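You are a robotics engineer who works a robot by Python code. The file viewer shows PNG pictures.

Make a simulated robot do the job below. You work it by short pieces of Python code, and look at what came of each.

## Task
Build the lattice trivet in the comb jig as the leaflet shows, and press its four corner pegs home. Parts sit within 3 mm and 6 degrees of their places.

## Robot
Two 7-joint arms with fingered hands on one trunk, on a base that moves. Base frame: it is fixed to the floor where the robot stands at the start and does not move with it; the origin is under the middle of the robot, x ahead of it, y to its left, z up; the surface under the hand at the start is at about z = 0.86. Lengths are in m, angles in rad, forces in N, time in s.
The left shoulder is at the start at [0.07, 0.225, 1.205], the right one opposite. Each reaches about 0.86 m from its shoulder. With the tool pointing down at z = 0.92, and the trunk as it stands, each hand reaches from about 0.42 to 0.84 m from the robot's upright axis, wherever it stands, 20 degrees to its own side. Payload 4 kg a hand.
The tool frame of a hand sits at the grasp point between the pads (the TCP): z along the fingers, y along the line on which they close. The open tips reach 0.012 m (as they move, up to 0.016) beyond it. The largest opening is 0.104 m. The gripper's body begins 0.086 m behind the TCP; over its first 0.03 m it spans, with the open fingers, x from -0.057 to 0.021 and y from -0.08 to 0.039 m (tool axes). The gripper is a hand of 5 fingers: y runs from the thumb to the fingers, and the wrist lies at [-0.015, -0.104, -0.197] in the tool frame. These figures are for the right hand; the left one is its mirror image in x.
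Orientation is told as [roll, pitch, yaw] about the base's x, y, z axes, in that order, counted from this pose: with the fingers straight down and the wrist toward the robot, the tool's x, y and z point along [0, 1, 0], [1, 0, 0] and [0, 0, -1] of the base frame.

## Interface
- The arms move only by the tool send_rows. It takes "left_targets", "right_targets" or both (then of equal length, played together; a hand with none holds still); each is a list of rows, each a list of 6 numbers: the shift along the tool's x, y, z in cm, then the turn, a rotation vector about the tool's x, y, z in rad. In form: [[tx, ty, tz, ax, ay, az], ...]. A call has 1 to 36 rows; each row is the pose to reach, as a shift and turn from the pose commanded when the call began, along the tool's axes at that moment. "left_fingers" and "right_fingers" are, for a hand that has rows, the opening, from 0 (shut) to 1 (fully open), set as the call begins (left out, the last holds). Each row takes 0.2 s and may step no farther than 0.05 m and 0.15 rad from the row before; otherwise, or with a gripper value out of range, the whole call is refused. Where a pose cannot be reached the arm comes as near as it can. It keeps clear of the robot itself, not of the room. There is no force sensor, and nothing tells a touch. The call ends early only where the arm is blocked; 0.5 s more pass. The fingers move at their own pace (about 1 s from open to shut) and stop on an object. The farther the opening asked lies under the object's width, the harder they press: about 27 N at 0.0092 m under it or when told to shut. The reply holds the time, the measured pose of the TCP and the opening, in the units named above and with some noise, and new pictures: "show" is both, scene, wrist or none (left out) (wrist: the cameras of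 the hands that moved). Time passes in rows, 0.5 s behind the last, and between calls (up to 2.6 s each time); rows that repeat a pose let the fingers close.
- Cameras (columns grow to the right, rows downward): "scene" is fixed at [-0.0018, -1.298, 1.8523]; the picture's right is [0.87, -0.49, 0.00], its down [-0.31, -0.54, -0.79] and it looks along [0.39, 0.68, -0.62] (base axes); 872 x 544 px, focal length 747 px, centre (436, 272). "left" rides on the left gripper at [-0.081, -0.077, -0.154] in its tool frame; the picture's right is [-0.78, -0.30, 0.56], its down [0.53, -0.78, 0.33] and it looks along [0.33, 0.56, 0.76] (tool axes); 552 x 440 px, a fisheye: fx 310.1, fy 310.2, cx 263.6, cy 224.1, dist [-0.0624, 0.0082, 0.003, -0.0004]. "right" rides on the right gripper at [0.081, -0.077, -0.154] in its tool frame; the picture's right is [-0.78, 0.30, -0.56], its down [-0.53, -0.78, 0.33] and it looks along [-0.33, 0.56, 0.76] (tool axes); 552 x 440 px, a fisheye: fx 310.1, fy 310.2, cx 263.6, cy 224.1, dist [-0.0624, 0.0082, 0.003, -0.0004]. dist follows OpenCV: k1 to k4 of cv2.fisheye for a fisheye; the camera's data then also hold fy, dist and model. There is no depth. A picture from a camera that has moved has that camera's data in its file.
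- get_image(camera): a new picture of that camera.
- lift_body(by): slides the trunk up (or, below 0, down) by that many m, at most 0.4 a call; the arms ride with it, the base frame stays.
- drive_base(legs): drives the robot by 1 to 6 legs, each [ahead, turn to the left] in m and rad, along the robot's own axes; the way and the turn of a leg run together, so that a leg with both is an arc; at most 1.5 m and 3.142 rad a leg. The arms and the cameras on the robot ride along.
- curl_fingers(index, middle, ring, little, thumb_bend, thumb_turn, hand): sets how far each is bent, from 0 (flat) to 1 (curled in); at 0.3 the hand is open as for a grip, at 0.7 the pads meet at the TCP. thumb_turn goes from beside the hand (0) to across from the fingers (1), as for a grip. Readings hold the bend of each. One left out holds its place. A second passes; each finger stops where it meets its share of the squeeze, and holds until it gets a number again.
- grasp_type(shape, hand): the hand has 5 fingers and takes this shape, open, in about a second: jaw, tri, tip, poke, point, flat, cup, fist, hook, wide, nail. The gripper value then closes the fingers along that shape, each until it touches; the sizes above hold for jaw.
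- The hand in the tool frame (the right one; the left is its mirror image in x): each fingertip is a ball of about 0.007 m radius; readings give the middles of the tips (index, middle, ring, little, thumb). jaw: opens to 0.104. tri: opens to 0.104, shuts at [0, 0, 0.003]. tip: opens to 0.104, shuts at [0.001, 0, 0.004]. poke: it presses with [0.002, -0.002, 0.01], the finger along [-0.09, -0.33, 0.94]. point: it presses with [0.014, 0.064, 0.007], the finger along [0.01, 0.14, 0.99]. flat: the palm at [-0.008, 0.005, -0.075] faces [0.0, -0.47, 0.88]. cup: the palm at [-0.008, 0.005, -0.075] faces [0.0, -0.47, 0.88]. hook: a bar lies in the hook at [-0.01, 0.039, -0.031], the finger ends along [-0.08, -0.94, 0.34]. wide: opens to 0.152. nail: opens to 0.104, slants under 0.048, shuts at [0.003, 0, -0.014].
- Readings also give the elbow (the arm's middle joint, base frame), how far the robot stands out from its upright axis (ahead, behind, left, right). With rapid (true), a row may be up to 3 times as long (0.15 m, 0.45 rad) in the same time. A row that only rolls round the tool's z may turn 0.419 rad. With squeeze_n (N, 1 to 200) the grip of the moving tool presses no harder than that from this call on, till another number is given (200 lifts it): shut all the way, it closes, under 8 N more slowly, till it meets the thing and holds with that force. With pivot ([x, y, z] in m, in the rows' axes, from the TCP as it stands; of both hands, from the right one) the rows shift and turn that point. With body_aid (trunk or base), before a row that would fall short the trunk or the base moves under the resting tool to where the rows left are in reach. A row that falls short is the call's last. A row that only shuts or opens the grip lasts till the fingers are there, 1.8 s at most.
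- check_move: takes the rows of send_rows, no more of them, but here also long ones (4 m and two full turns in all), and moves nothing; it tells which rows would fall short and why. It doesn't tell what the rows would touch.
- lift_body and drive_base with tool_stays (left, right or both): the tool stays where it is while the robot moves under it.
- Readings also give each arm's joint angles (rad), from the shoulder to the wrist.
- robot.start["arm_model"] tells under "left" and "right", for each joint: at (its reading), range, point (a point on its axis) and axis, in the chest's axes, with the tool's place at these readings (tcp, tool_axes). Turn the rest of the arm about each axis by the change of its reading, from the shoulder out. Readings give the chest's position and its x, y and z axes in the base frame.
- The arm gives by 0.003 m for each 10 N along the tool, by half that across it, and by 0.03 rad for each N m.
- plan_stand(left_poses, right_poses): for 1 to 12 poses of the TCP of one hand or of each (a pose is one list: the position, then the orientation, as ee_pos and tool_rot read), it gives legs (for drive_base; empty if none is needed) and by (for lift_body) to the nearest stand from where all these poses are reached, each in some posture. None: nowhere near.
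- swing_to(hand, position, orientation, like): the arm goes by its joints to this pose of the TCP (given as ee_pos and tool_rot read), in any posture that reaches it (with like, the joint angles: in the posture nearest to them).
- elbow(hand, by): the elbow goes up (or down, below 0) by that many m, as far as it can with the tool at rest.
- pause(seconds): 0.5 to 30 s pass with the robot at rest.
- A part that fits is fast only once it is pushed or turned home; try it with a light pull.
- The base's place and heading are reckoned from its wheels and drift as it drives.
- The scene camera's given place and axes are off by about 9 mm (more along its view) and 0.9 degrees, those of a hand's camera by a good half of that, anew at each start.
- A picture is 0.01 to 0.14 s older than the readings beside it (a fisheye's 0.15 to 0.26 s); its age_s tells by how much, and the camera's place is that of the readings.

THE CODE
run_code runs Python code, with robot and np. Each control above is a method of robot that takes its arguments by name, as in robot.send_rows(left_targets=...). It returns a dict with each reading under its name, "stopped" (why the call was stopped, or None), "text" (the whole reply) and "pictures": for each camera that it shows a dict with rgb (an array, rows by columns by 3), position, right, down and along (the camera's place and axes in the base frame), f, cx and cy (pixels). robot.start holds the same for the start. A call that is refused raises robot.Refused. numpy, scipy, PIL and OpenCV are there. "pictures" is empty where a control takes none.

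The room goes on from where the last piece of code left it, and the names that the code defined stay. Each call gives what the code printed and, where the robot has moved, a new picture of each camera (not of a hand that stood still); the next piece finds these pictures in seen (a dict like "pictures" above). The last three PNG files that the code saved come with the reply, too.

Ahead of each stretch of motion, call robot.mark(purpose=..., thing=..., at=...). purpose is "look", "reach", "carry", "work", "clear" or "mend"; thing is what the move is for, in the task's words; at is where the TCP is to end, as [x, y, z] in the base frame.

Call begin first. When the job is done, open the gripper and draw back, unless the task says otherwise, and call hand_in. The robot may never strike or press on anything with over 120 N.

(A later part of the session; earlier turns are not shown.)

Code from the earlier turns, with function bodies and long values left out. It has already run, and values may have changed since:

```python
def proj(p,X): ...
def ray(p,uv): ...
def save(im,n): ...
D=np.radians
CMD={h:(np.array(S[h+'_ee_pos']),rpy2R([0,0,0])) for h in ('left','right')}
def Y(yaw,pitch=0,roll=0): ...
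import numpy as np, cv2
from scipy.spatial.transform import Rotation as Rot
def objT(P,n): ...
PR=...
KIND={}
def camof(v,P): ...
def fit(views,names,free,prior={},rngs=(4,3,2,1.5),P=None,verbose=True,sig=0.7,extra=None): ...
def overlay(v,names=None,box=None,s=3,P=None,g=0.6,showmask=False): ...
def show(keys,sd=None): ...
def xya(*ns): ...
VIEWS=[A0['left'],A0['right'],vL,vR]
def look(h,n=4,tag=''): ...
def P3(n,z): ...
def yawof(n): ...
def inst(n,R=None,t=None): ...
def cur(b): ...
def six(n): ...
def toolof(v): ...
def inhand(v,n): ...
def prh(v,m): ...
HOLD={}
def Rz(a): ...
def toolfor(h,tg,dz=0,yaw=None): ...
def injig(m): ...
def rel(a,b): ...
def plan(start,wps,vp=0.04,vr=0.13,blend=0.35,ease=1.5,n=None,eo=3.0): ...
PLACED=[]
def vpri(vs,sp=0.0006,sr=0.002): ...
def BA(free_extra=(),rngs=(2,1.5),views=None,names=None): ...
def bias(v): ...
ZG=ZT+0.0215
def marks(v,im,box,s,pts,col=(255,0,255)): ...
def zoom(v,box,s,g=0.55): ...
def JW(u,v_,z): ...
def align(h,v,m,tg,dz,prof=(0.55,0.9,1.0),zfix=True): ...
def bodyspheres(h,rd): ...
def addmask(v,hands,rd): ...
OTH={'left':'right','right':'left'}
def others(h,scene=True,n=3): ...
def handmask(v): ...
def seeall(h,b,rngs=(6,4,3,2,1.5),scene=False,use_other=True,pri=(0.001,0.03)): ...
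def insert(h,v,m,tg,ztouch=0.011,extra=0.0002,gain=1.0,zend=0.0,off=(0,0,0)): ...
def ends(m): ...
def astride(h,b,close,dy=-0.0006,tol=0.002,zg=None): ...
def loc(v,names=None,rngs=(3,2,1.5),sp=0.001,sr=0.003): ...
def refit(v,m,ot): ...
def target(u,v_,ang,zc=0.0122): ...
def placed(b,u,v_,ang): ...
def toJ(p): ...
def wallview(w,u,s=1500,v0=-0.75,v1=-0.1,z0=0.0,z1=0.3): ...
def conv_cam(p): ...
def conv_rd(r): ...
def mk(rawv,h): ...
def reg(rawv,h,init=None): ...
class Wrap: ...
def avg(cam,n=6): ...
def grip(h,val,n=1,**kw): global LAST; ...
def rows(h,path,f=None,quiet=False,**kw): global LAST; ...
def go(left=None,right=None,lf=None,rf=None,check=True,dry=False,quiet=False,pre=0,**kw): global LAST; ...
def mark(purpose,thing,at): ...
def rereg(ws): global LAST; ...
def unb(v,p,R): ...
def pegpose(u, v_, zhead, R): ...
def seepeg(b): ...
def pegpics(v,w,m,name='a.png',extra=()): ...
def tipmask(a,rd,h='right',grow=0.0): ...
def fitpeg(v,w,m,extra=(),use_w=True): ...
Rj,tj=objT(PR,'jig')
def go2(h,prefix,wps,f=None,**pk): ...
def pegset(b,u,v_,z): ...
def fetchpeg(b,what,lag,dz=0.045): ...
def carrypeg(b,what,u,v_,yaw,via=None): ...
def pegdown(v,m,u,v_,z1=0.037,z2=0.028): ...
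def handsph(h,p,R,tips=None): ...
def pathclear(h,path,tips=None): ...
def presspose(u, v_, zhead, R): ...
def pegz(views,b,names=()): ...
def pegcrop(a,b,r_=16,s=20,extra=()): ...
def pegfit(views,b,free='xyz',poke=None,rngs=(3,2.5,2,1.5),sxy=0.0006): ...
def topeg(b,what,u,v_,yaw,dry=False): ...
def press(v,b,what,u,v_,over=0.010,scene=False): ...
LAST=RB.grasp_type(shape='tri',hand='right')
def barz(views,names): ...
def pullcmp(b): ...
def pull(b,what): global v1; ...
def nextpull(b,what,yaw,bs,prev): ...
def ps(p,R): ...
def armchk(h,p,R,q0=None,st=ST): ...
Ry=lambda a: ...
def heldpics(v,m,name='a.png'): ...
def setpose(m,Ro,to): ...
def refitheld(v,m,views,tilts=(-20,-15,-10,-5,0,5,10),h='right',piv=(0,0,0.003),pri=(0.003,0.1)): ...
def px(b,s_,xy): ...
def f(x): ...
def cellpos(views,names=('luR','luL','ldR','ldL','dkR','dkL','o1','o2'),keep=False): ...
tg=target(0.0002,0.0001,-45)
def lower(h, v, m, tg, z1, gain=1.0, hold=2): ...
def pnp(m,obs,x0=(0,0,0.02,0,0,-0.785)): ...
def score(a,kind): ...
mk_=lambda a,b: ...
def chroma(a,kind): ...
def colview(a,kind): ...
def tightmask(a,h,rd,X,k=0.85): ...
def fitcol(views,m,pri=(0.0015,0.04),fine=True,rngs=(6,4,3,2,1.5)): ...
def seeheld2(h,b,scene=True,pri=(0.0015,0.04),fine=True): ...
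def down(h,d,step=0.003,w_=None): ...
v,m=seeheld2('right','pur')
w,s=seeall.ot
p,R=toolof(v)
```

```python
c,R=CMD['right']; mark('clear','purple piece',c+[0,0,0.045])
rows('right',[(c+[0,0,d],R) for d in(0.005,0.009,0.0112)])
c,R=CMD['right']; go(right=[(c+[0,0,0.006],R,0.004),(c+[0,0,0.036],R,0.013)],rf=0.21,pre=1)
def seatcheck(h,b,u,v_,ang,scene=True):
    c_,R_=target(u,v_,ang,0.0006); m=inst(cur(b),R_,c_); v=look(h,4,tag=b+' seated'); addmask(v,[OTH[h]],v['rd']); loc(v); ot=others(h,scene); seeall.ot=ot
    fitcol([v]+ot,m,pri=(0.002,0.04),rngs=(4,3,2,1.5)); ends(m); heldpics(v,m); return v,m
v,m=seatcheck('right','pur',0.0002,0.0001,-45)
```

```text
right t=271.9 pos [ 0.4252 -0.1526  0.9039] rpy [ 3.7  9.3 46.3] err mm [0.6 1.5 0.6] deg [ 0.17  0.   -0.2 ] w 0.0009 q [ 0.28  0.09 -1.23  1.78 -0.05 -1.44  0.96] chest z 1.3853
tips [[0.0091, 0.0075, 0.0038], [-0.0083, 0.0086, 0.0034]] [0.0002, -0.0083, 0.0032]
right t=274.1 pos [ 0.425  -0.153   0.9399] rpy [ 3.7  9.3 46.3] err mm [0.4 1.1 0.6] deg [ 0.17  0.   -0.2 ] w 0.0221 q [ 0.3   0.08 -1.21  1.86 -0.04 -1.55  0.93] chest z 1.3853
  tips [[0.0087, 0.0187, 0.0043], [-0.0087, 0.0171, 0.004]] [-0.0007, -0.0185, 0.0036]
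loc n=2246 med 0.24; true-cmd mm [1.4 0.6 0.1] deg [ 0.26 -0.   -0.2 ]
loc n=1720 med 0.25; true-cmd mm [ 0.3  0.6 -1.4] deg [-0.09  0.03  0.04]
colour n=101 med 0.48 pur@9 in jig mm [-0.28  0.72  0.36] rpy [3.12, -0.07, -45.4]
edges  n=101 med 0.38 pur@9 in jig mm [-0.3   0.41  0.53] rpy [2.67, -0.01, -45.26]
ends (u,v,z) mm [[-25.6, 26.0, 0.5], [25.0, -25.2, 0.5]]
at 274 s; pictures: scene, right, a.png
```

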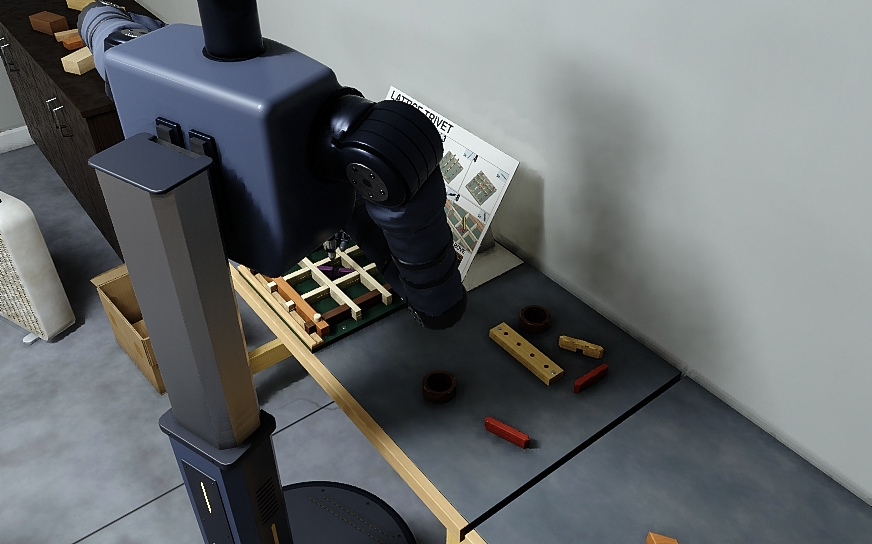

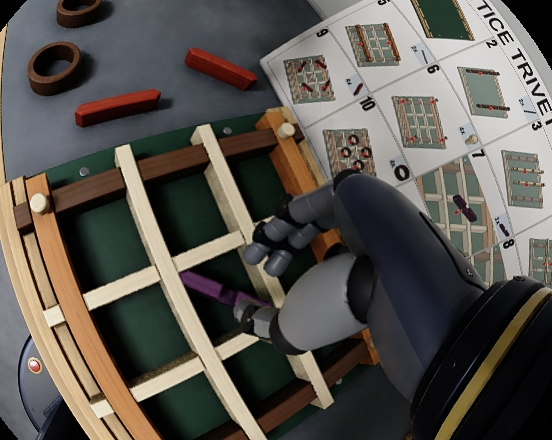

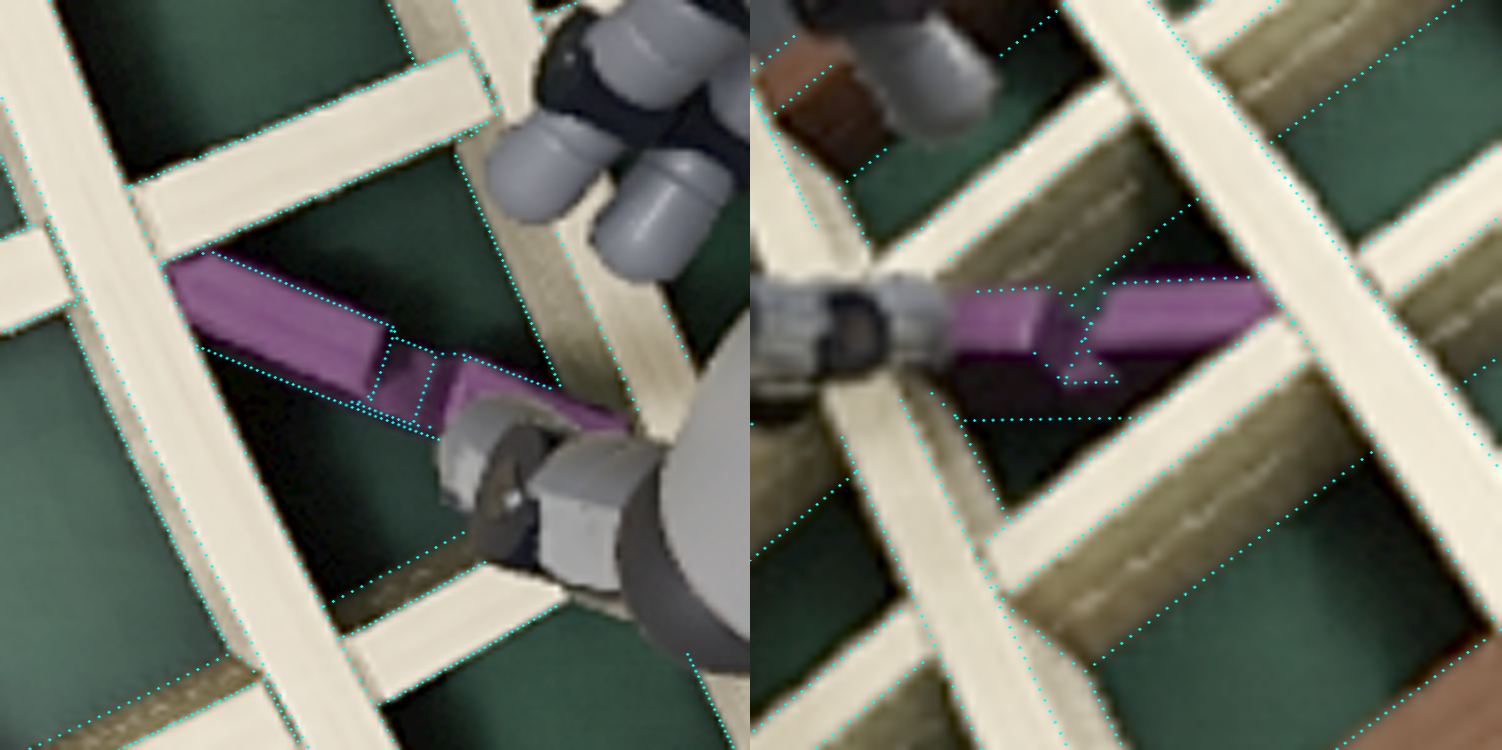

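```python
PLACED.append(m)
vv=[q for q in VIEWS if q.get('tag')=='pur held'][-1]; i=vv['id']; ww=VIEWS[i+1]; print(ww['tag'],ww['h'])
save(zoom(vv,(225,190,345,330),8,0.5),'a.png')
def trig(obs):
    A=np.zeros((3,3)); b=np.zeros(3)
    for a,u in obs:
        c=camof(a,PR); d=ray(c,np.array(u,float)); d=np.ravel(d)/np.linalg.norm(d); M=np.eye(3)-np.outer(d,d); A+=M; b+=M@c['position']
    X=np.linalg.solve(A,b); return X,[np.round(proj(camof(a,PR),X)-u,1) for a,u in obs]
p,R=toolof(vv)
for nm,uw_,us_ in(('mid DIP',(690,815),(535,490)),('mid PIP',(560,840),(590,425))):
    X,e=trig([(ww,px((150,40),7,uw_)),(s,px((300,215),12,us_))]); print(nm,'tool',np.round(R.T@(X-p)*1e3,1),'jig',np.round(Rj.T@(X-tj)*1e3,1),e,'in right cam',(proj(camof(vv,PR),X)-[225,190])*8)
```

```text
other left
mid DIP tool [-3.2 24.4 -5.7] jig [27.9 17.2 31. ] [array([-3. ,  0.8]), array([-1.4,  1.1])] in right cam [435.98974733 488.51844583]
mid PIP tool [-13.   33.7 -19.1] jig [43.1 15.8 42.3] [array([ 0.4, -0.1]), array([ 0.2, -0.2])] in right cam [657.35875417 407.22020444]
at 274 s; pictures: a.png
```

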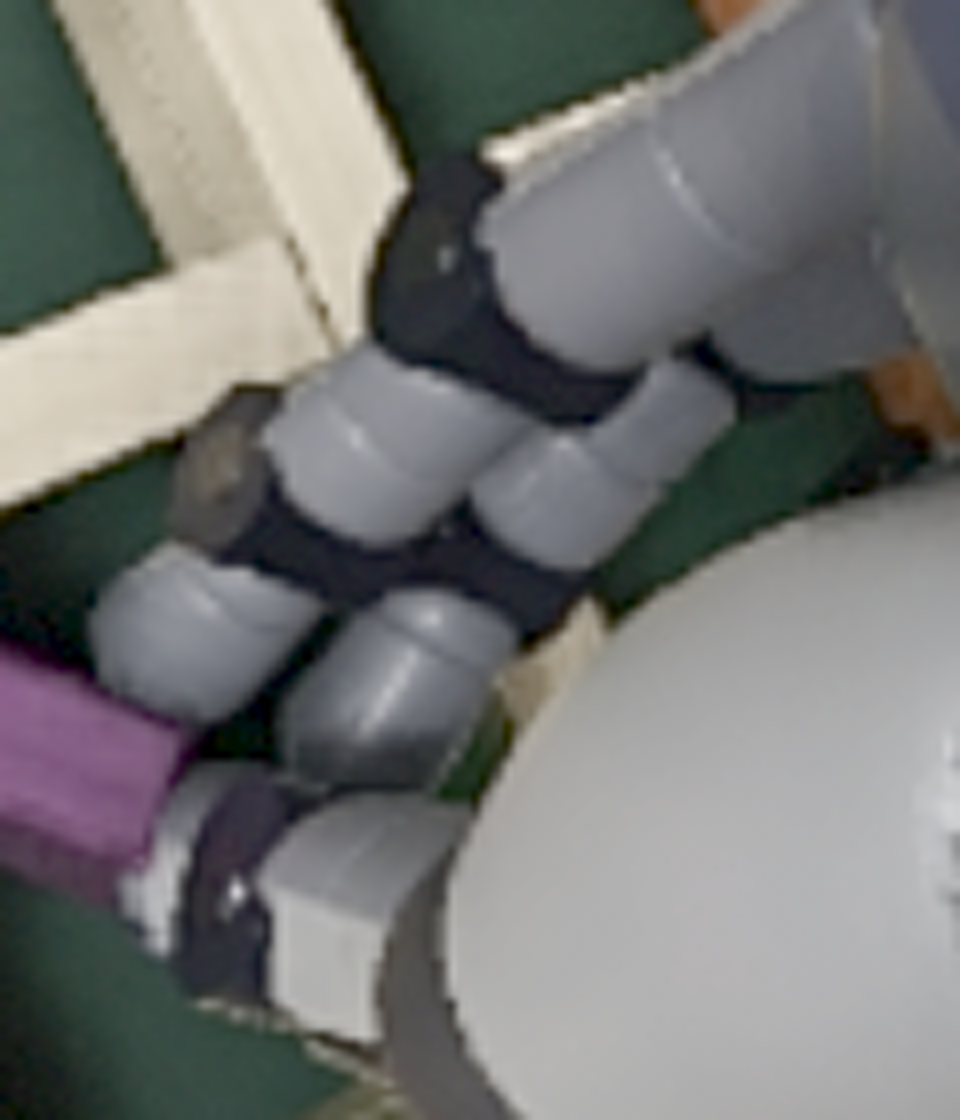

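```python
print(yawof('yel')); Rg=Y(yawof('yel')%180-90); pg=P3('yel',ZG+0.003)
armchk('right',pg,Rg)
for yw in(143,-37):
    R=Y(yw); p=JW(0,0,0.905); print(yw); armchk('right',p,R); pathclear('right',[(p,R),(p+[0,0,0.05],R)])
    go(right=[(pg+[0,0,0.06],Rg),(pg,Rg),(pg+[0,0,0.06],Rg),(p+[0,0,0.05],R),(p,R)],vp=0.06,vr=0.2,dry=True)
```

```text
126.14029765741373
e 0.0000 margin 0.75 body 0.306 world 0.052 q [ 0.08  1.29 -0.88  1.76  0.39 -0.35  0.91] elbow [-0.004 -0.678  1.282] wrist [ 0.165 -0.512  1.08 ]
143
e 0.0000 margin 0.64 body 0.204 world 0.073 q [ 0.79  0.24 -1.53  1.58  1.27 -0.95 -0.83] elbow [ 0.112 -0.368  1.156] wrist [ 0.085 -0.063  1.102]
clearance mm leaflet 132 wall 236 other arm 118 at rows [0 0 1] of 2
24 rows; every row is in reach
right 
-37
e 0.0701 margin 0.08 body 0.120 world 0.054 q [ 0.09 -0.21 -1.11  1.46 -0.57 -1.92  2.06] elbow [-0.119 -0.294  1.068] wrist [-0.081  0.014  1.085]
clearance mm leaflet 132 wall 325 other arm 50 at rows [0 0 0] of 2
23 rows; right hand would fall short: row 21, 22, 23 (row 21: the arm would meet the robot's body; short by 0.017 m and 0.017 rad; the last pose is in reach with the trunk moved by -0.25 m; with body_aid the robot looks for a place from which the rows are in reach)
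right
at 274 s; pictures: scene
```

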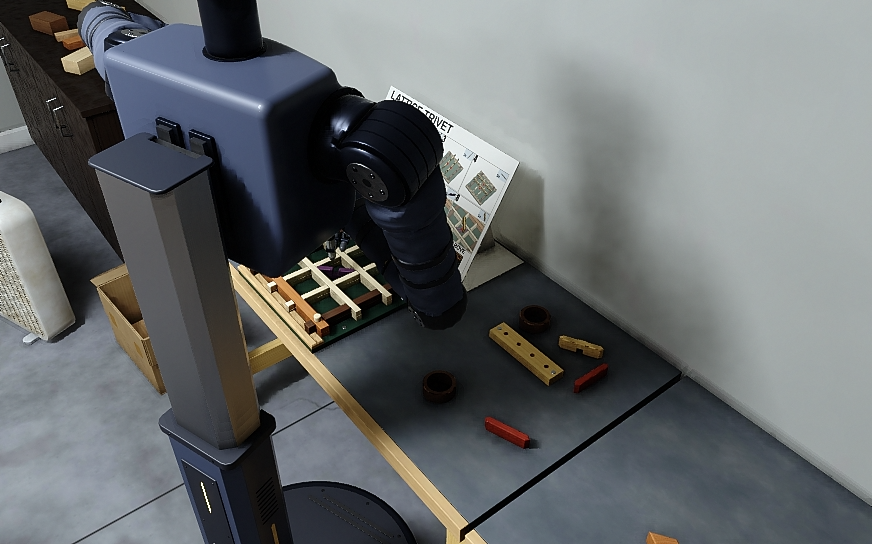

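```python
def fetch(h,b,what,Rg,zg,f,lift=0.02,dy=-0.0006,via=()):
    c,R=CMD[h]; pg=P3(b,zg); wps=([(c+[0,0,lift],R,0.02)] if lift else [])+list(via)+[(pg+[0,0,0.062],Rg),(pg+[0,0,0.028],Rg,0.016)]
    pathclear(h,plan(CMD[h],wps)); mark('reach',what,pg); go(**{h:wps,h[0]+'f':f})
    return onto(h,b,Rg,zg,dy)
def onto(h,b,Rg,zg,dy=-0.0006):
    v=look(h,4,'over '+b); addmask(v,[OTH[h]],v['rd']); loc(v); a0=PR[b+'.a']; fr=xya(b)[:2] if KIND[b]=='ring' else xya(b)
    fit([v],[b],fr,{k:(PR[k],0.002 if k[-1]!='a' else 0.05) for k in fr},rngs=(3,2,1.5)); show(fr)
    Rg=Rz(PR[b+'.a']-a0)@Rg; p,R=unb(v,P3(b,zg)-Rg[:,1]*dy,Rg); go(**{h:[(p+[0,0,0.016],R,0.012),(p,R,0.009)]})
    v=look(h,4,'astride '+b); addmask(v,[OTH[h]],v['rd']); m=inst(cur(b)); loc(v); fr=xya(m)[:2] if KIND[b]=='ring' else xya(m); fit([v],[m],fr,rngs=(3,2,1.5)); prh(v,m)
    u=proj(camof(v,PR),objT(PR,m)[1]+[0,0,0.012]).round().astype(int); save(overlay(v,box=(u[0]-85,u[1]-85,u[0]+85,u[1]+85),s=5),'a.png'); return v,m
v,m=fetch('right','yel','yellow piece',Rg,ZG+0.0025,0.24,lift=0.012)
```

```text
clearance mm leaflet 48 wall 59 other arm 135 at rows [ 7 15  0] of 19
right t=278.1 pos [ 0.7297 -0.5688  0.9091] rpy [ 0.1  0.1 36.3] err mm [-2.1 -0.2 -1.5] deg [0.01 0.08 0.15] w 0.0247 q [ 0.    1.35 -0.76  1.84  0.45 -0.39  0.87] chest z 1.3854
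  tips [[0.0084, 0.0197, 0.0042], [-0.0094, 0.0188, 0.0043]] [-0.0003, -0.0194, 0.0031]
loc n=503 med 0.15; true-cmd mm [ 0.7 -1.2  0.7] deg [-0.1  -0.12 -0.07]
n 61 med|e| 0.17
yel.x=731.71 yel.y=-568.55 yel.a=126.39
right t=279.5 pos [ 0.73   -0.5663  0.8828] rpy [ 0.1  0.1 36.2] err mm [-1.5  0.7 -0. ] deg [-0.09 -0.04 -0.29] w 0.0247 q [ 0.    1.27 -0.78  1.77  0.42 -0.38  0.85] chest z 1.3854
  tips [[0.0084, 0.0197, 0.0042], [-0.0094, 0.0188, 0.0043]] [-0.0003, -0.0194, 0.0031]
loc n=482 med 0.16; true-cmd mm [ 0.2 -0.6  0.4] deg [-0.23 -0.13 -0.41]
n 57 med|e| 0.24
in hand mm [-0.58 -0.41 11.35] axis [ 0.9999 -0.0123 -0.0019] up [-0.0019 -0.0012 -1.    ]
at 279 s; pictures: scene, right, a.png
```

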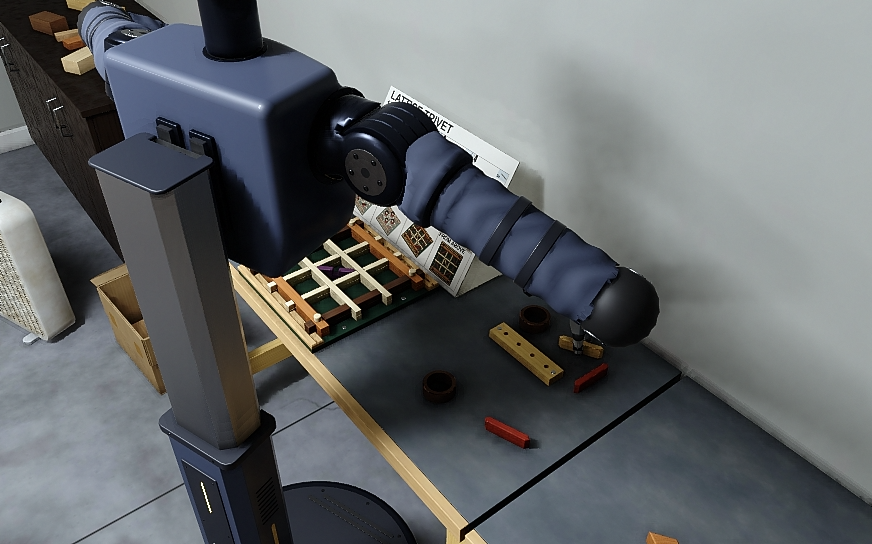

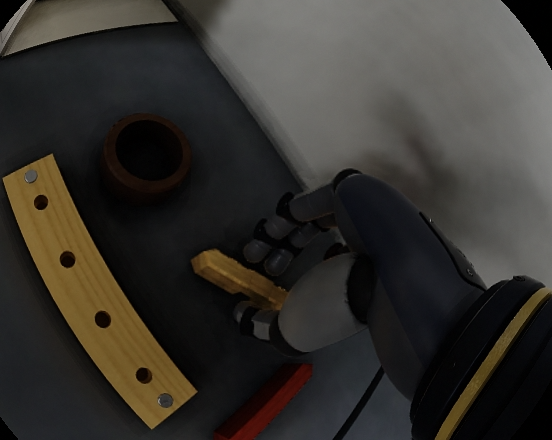

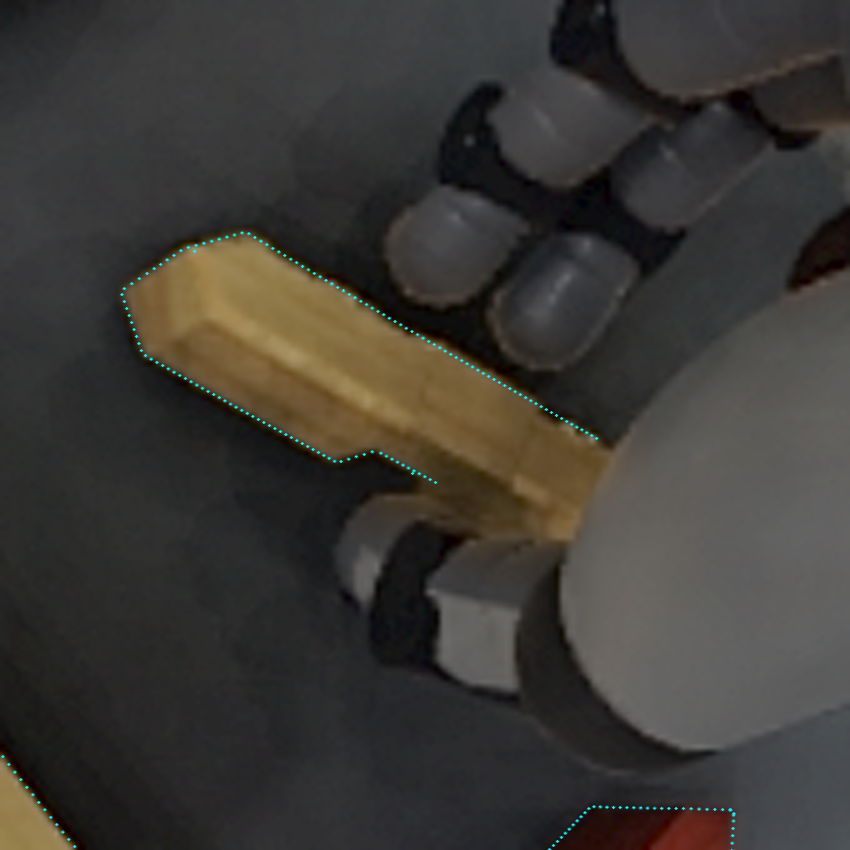

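```python
def closeon(h,b,v,m,val,dz=0.0,dy=-0.0006):
    c,R=CMD[h]; t,Rh=inhand(v,m); t[1]=dy; t[2]-=dz; HOLD[h]=(t,Rh)
    if dz: rows(h,[(c-[0,0,dz],R)],quiet=True)
    grip(h,val)
    v=look(h,4,b+' gripped'); addmask(v,[OTH[h]],v['rd']); m=inst(cur(b)); loc(v); fr=[k for k in six(m) if not(KIND[m]=='ring' and k[-1]=='a')]
    fit([v],[m],fr,{k:(PR[k],{'z':0.0003,'x':0.001,'y':0.001,'a':0.03,'r':0.02,'p':0.01}[k[-1]]) for k in fr},rngs=(3,2,1.5)); prh(v,m); show(fr); HOLD[h]=inhand(v,m)
    u=proj(camof(v,PR),objT(PR,m)[1]+[0,0,0.012]).round().astype(int); save(overlay(v,box=(u[0]-85,u[1]-85,u[0]+85,u[1]+85),s=5),'a.png'); return v,m
v,m=closeon('right','yel',v,m,0.048,dz=0.0012)
tg=target(0.0002,0.0001,45); p,R=toolfor('right',tg,0.030,143); c,Rc=CMD['right']
wps=[(c+[0,0,0.02],Rc,0.012),(c+[-0.02,0.01,0.065],Rc,0.025),(p+[0,0,0.035],R),(p,R,0.014)]
pathclear('right',plan(CMD['right'],wps,vp=0.04)); go(right=wps,dry=True)
```

```text
right t=281.1 pos [ 0.7316 -0.5666  0.8808] rpy [ 0.1  0.1 36.2] err mm [ 0.1  0.4 -0.8] deg [-0.09 -0.04 -0.29] w 0.0093 q [ 0.    1.26 -0.78  1.76  0.42 -0.37  0.84] chest z 1.3854
tips [[0.008, 0.01, 0.0042], [-0.0094, 0.0098, 0.0034]] [-0.0002, -0.0123, 0.002]
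loc n=483 med 0.15; true-cmd mm [ 0.6 -0.6  0. ] deg [-0.25 -0.12 -0.42]
n 35 med|e| 0.20
in hand mm [-0.6  -0.59  9.79] axis [ 0.9999 -0.0128 -0.0013] up [-0.0011  0.0179 -0.9998]
yel@2.x=731.79 yel@2.y=-568.60 yel@2.z=0.02 yel@2.a=126.78 yel@2.r=1.11 yel@2.p=0.04
clearance mm leaflet 58 wall 60 other arm 121 at rows [11  0 19] of 24
24 rows; every row is in reach
right
at 281 s; pictures: scene, right, a.png
```

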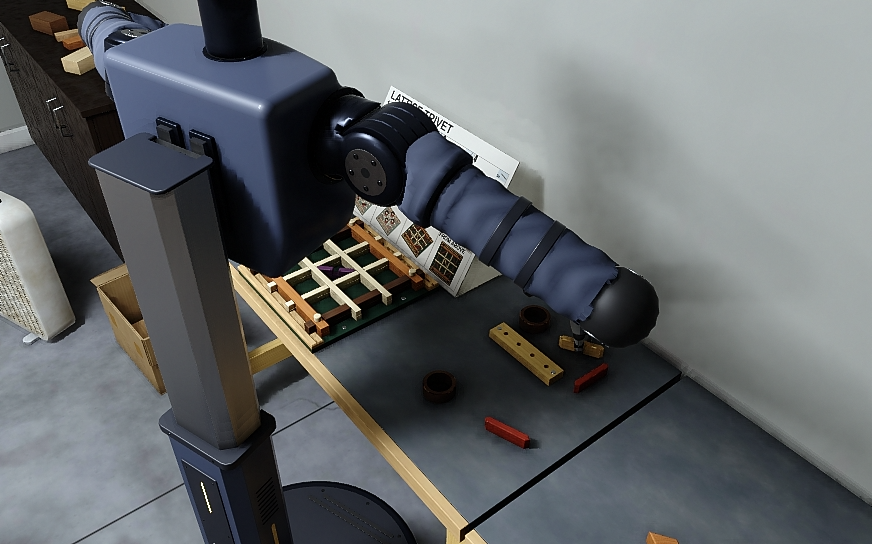

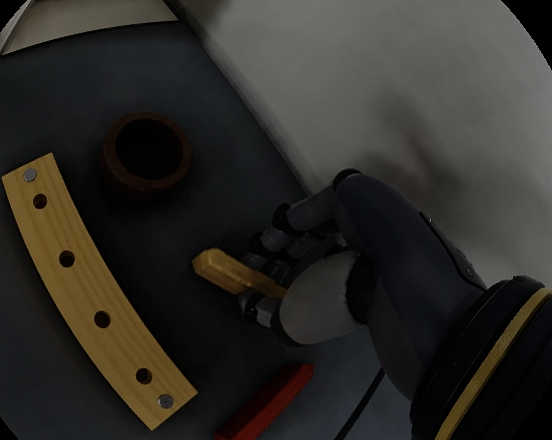

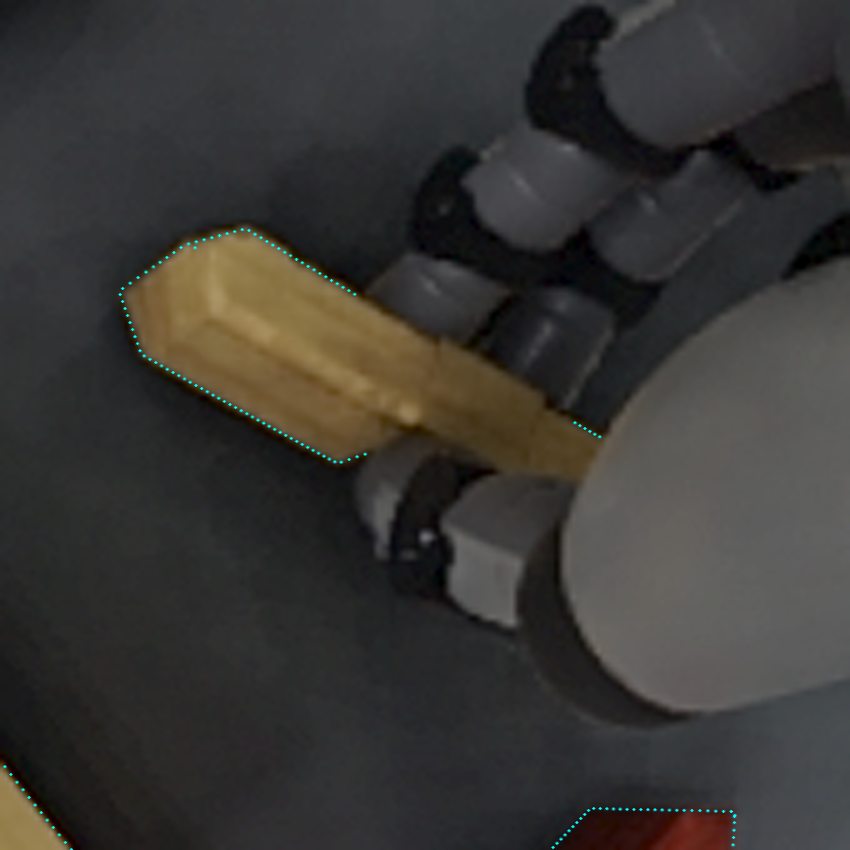

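```python
mark('carry','yellow piece',toolfor('right',tg,0.013,143)[0]); go(right=wps)
v,m=seeheld2('right','yel'); heldpics(v,m)
def chromapics(v,m,name='b.png'):
    ims=[]; b=m.split('@')[0]
    for a,r_,s_ in [(v,75,3.2),(seeall.ot[0],48,5)]+[(o,30,8) for o in seeall.ot[1:]]:
        u=proj(camof(a,PR),objT(PR,m)[1]+[0,0,0.004]).round().astype(int); box=(u[0]-r_,u[1]-r_,u[0]+r_,u[1]+r_)
        ims.append(cv2.resize(overlay(colview(a,b) if a is not seeall.ot[-1] else a,[m],box=box,s=s_),(480,480)))
    save(np.concatenate(ims,1),name)
chromapics(v,m)
```

```text
right t=286.4 pos [ 0.421  -0.1564  0.9239] rpy [-1.000e-01 -1.300e+00  1.422e+02] err mm [-0.3  1.4  0.9] deg [0.22 0.2  0.01] w 0.0069 q [ 0.73  0.24 -1.42  1.63  1.22 -1.03 -0.81] chest z 1.3839
  tips [[0.008, 0.01, 0.0042], [-0.0084, 0.0104, 0.004]] [-0.0001, -0.0128, 0.0031]
loc n=1973 med 0.27; true-cmd mm [1.5 1.1 0.6] deg [ 0.37  0.26 -0.21]
loc n=1697 med 0.24; true-cmd mm [ 0.2  0.5 -1.5] deg [-0.1   0.04  0.05]
colour n=69 med 0.39 yel@3 in jig mm [ 2.56  0.24 30.96] rpy [-0.14, -0.28, -134.01]
edges  n=71 med 0.24 yel@3 in jig mm [ 2.72  0.26 31.01] rpy [0.83, 0.31, -134.52]
in hand mm [-0.67 -1.6   9.76] axis [ 0.9997 -0.025   0.0013] up [ 0.0023  0.0398 -0.9992]
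ends (u,v,z) mm [[28.0, 25.9, 31.2], [-22.5, -25.4, 30.8]]
at 286 s; pictures: scene, right, a.png, b.png
```

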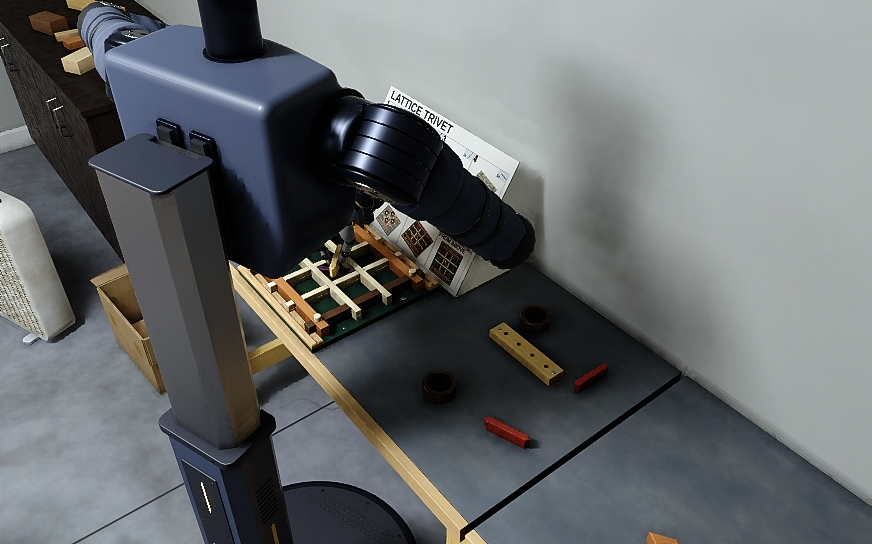

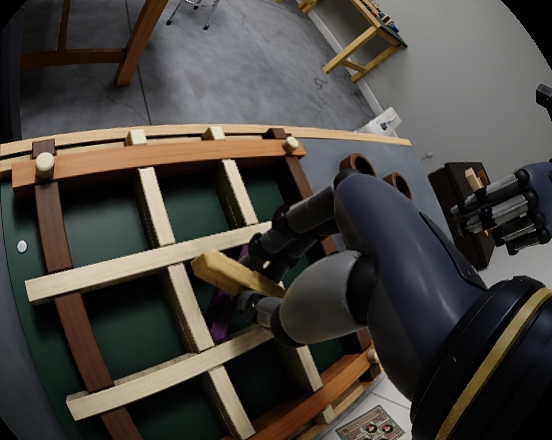

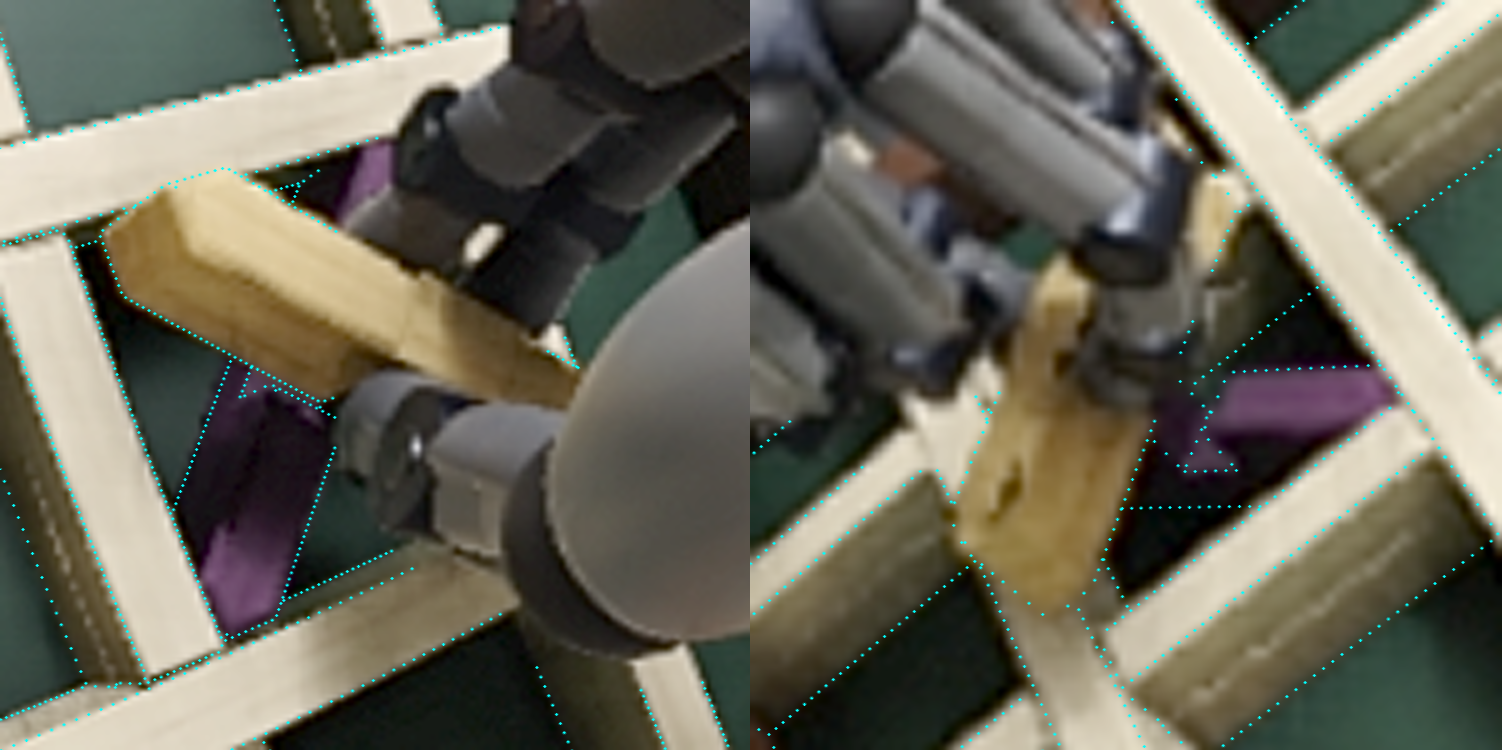

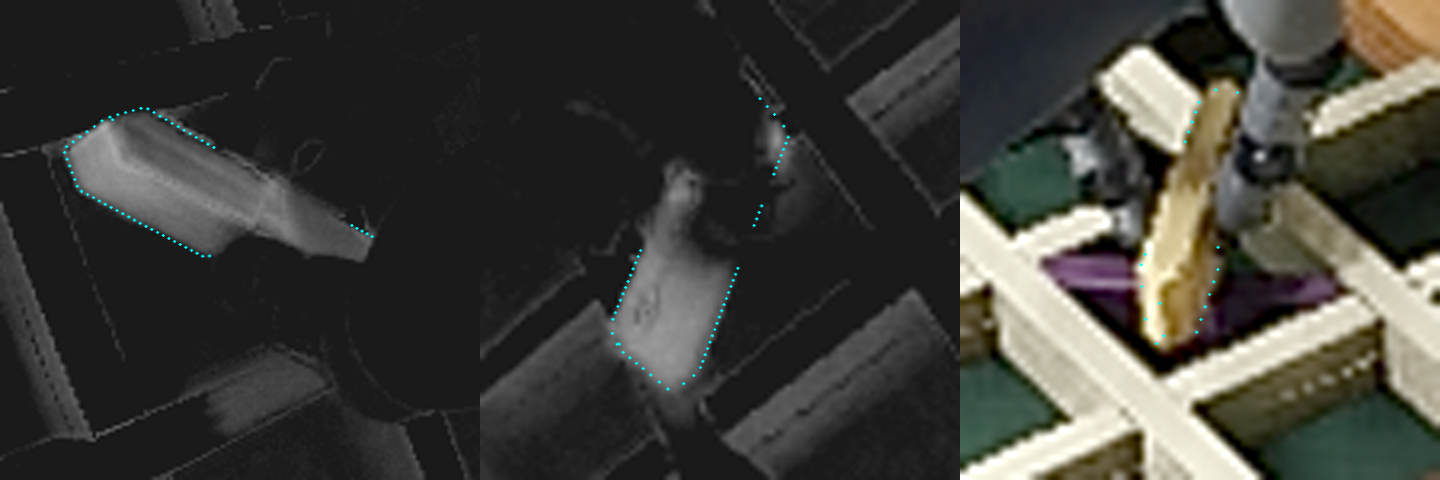

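```python
lower('right',v,m,tg,0.0263); v,m=seeheld2('right','yel',pri=(0.0007,0.02)); heldpics(v,m)
```

```text
move mm [-2.2 -0.6 -4.4] deg [ 0.25  0.85 -0.48]
right t=287.7 pos [ 0.4198 -0.1566  0.9202] rpy [-1.000e-01 -1.700e+00  1.417e+02] err mm [0.7 1.8 1.6] deg [ 0.17 -0.3  -0.08] w 0.0075 q [ 0.72  0.25 -1.42  1.62  1.22 -1.02 -0.82] chest z 1.3839
tips [[0.008, 0.01, 0.0042], [-0.0084, 0.0104, 0.004]] [-0.0001, -0.0128, 0.0031]
loc n=1960 med 0.28; true-cmd mm [1.3 1.1 0.6] deg [ 0.32 -0.12 -0.24]
loc n=1694 med 0.24; true-cmd mm [ 0.3  0.6 -1.5] deg [-0.09  0.05  0.05]
colour n=72 med 0.41 yel@4 in jig mm [ 0.19  0.73 26.81] rpy [-0.24, 0.22, -135.98]
edges  n=70 med 0.22 yel@4 in jig mm [ 0.18  0.73 27.03] rpy [0.37, 0.57, -136.23]
in hand mm [-1.06 -1.17  9.31] axis [ 1.     -0.0043  0.0088] up [ 0.0089  0.0404 -0.9991]
ends (u,v,z) mm [[26.2, 25.6, 27.4], [-25.8, -24.2, 26.7]]
at 288 s; pictures: scene, right, a.png
```

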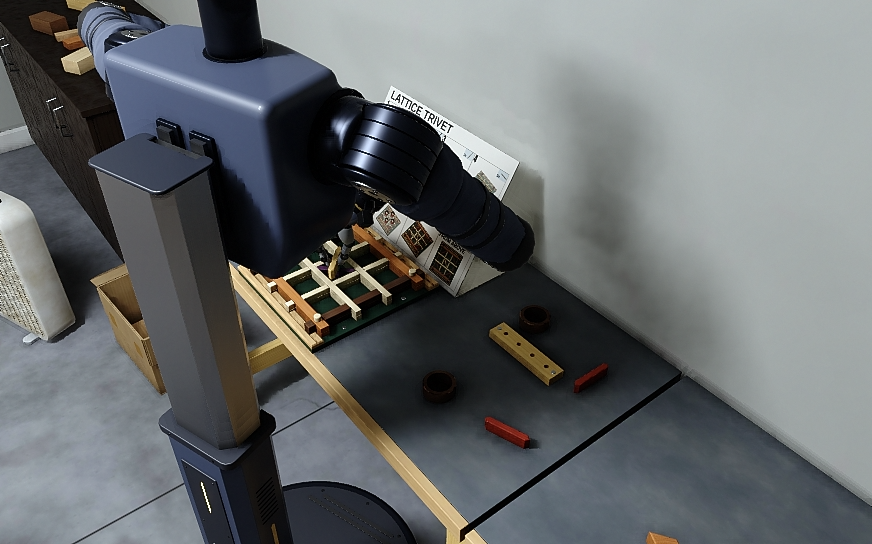

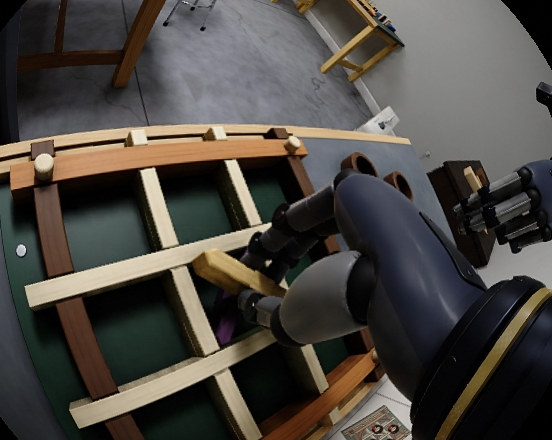

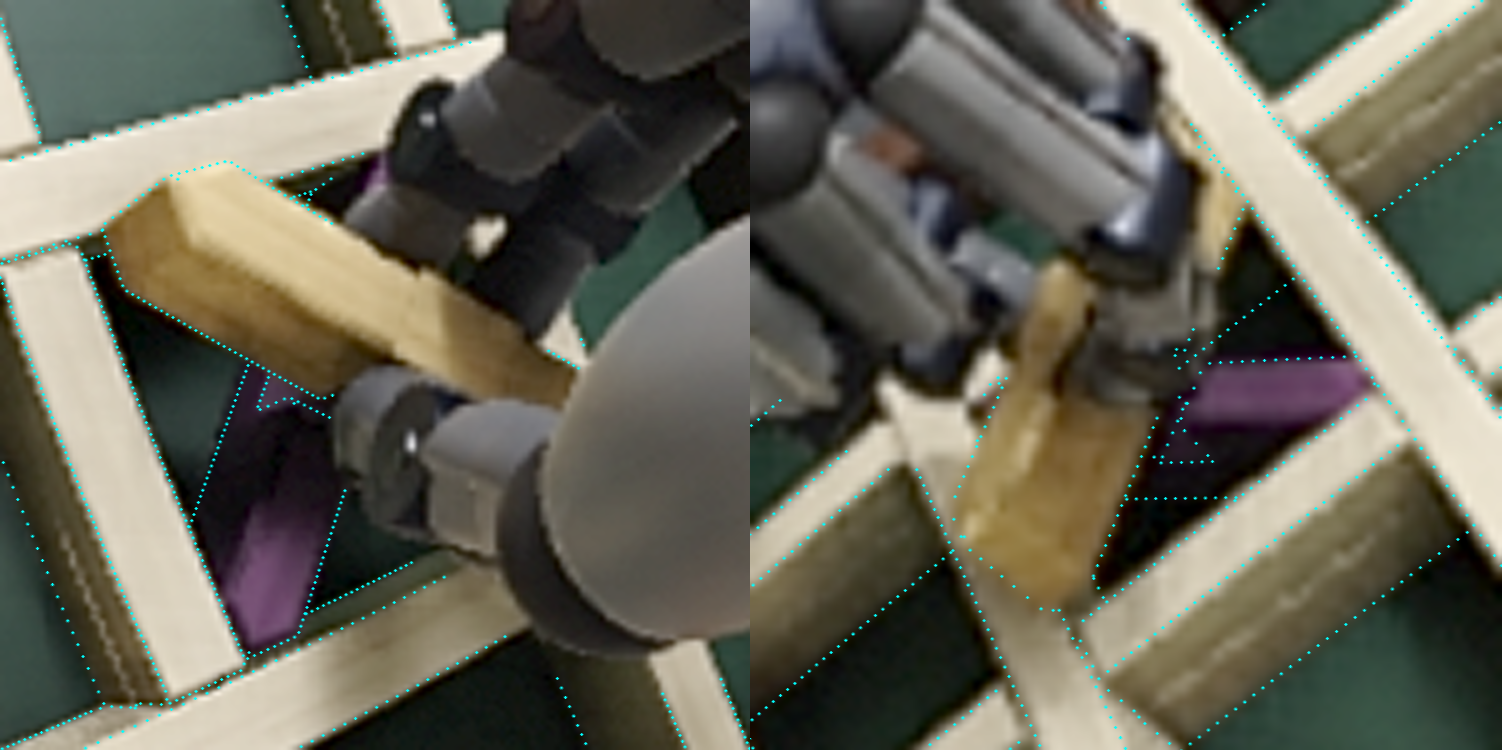

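```python
lower('right',v,m,tg,0.0138,gain=0.75); v,m=seeheld2('right','yel',pri=(0.0007,0.02)); heldpics(v,m)
```

```text
move mm [  0.3  -0.6 -13.3] deg [-0.17  0.48  0.92]
right t=289.8 pos [ 0.4196 -0.1571  0.9078] rpy [  0.6  -2.1 142.3] err mm [0.2 1.9 2.5] deg [ 0.05 -0.04 -0.29] w 0.0076 q [ 0.71  0.24 -1.42  1.58  1.25 -1.01 -0.87] chest z 1.384
tips [[0.008, 0.01, 0.0042], [-0.0084, 0.0104, 0.004]] [-0.0001, -0.0123, 0.0026]
loc n=1959 med 0.30; true-cmd mm [1.6 1.2 2.4] deg [ 0.28  0.13 -0.36]
loc n=1650 med 0.24; true-cmd mm [ 0.2  0.4 -1.3] deg [-0.08  0.05  0.05]
colour n=54 med 0.37 yel@5 in jig mm [ 0.37  0.65 15.39] rpy [-0.77, -0.29, -134.78]
edges  n=53 med 0.25 yel@5 in jig mm [ 0.37  0.28 15.19] rpy [-0.2, -0.89, -135.13]
in hand mm [-1.21 -1.04  9.64] axis [ 0.9999 -0.0088 -0.0063] up [-0.006   0.0385 -0.9992]
ends (u,v,z) mm [[25.9, 25.7, 14.6], [-25.1, -25.1, 15.8]]
at 290 s; pictures: scene, right, a.png
```

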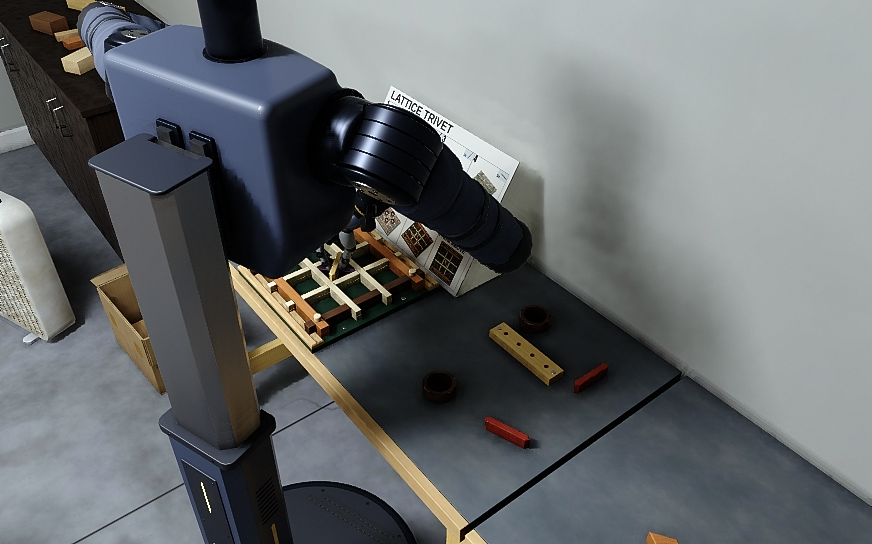

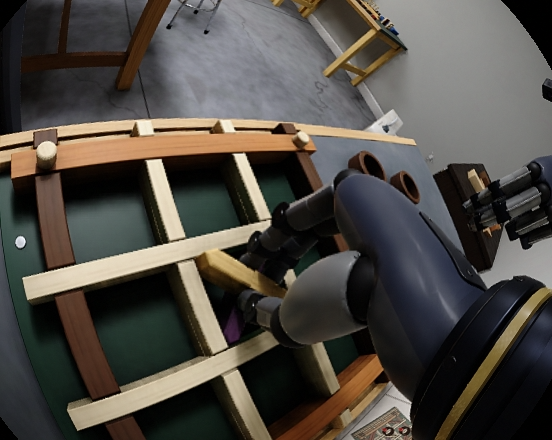

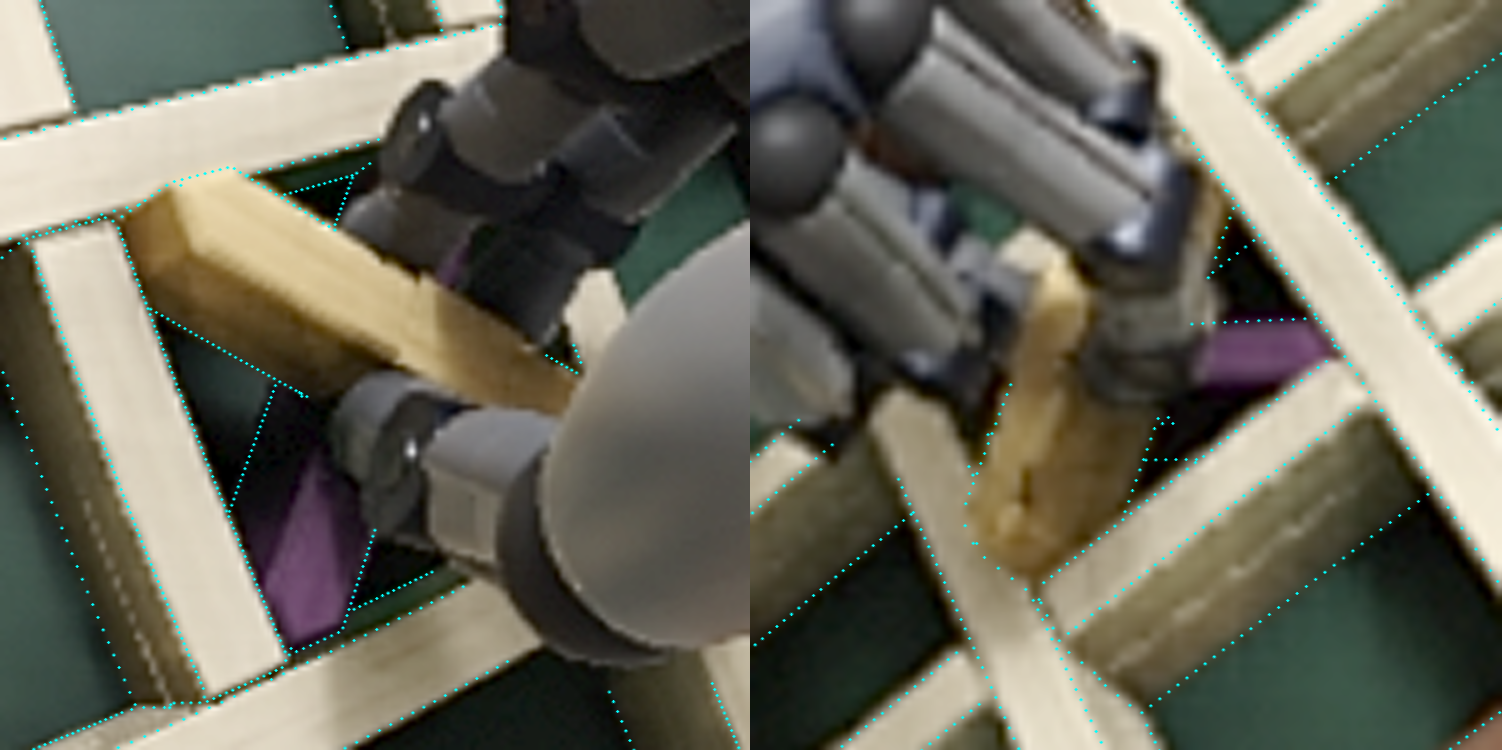

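```python
def letgo(h,what,f=0.2,lag=0.0,rise=0.034):
    c,R=CMD[h]; mark('clear',what,c+[0,0,rise+lag])
    go2(h,[(c+[0,0,lag*0.8],R),(c+[0,0,lag+0.0008],R)],[(c+[0,0,lag+0.007],R,0.005),(c+[0,0,lag+rise],R,0.013)],f=f)
letgo('right','yellow piece',lag=0.002); v,m=seatcheck('right','yel',0.0002,0.0001,-135)
```

```text
right t=291.8 pos [ 0.4205 -0.1581  0.9421] rpy [  0.6  -2.1 142.5] err mm [1.1 0.9 0.8] deg [ 0.05 -0.04 -0.18] w 0.0211 q [ 0.74  0.25 -1.4   1.67  1.25 -1.06 -0.8 ] chest z 1.3839
tips [[0.0081, 0.0176, 0.0037], [-0.0096, 0.0171, 0.0038]] [0.0004, -0.0184, 0.0027]
loc n=1940 med 0.29; true-cmd mm [ 1.5  1.1 -1. ] deg [ 0.26  0.   -0.35]
loc n=1751 med 0.24; true-cmd mm [ 0.2  0.6 -1.4] deg [-0.1   0.03  0.05]
colour n=60 med 0.58 yel@6 in jig mm [-0.2  -1.64  2.11] rpy [-0.22, -2.4, -136.36]
edges  n=50 med 0.45 yel@6 in jig mm [-0.6  -1.58  1.98] rpy [0.59, -1.13, -134.22]
ends (u,v,z) mm [[24.5, 24.2, 1.3], [-25.7, -27.4, 2.7]]
at 292 s; pictures: scene, right, a.png
```

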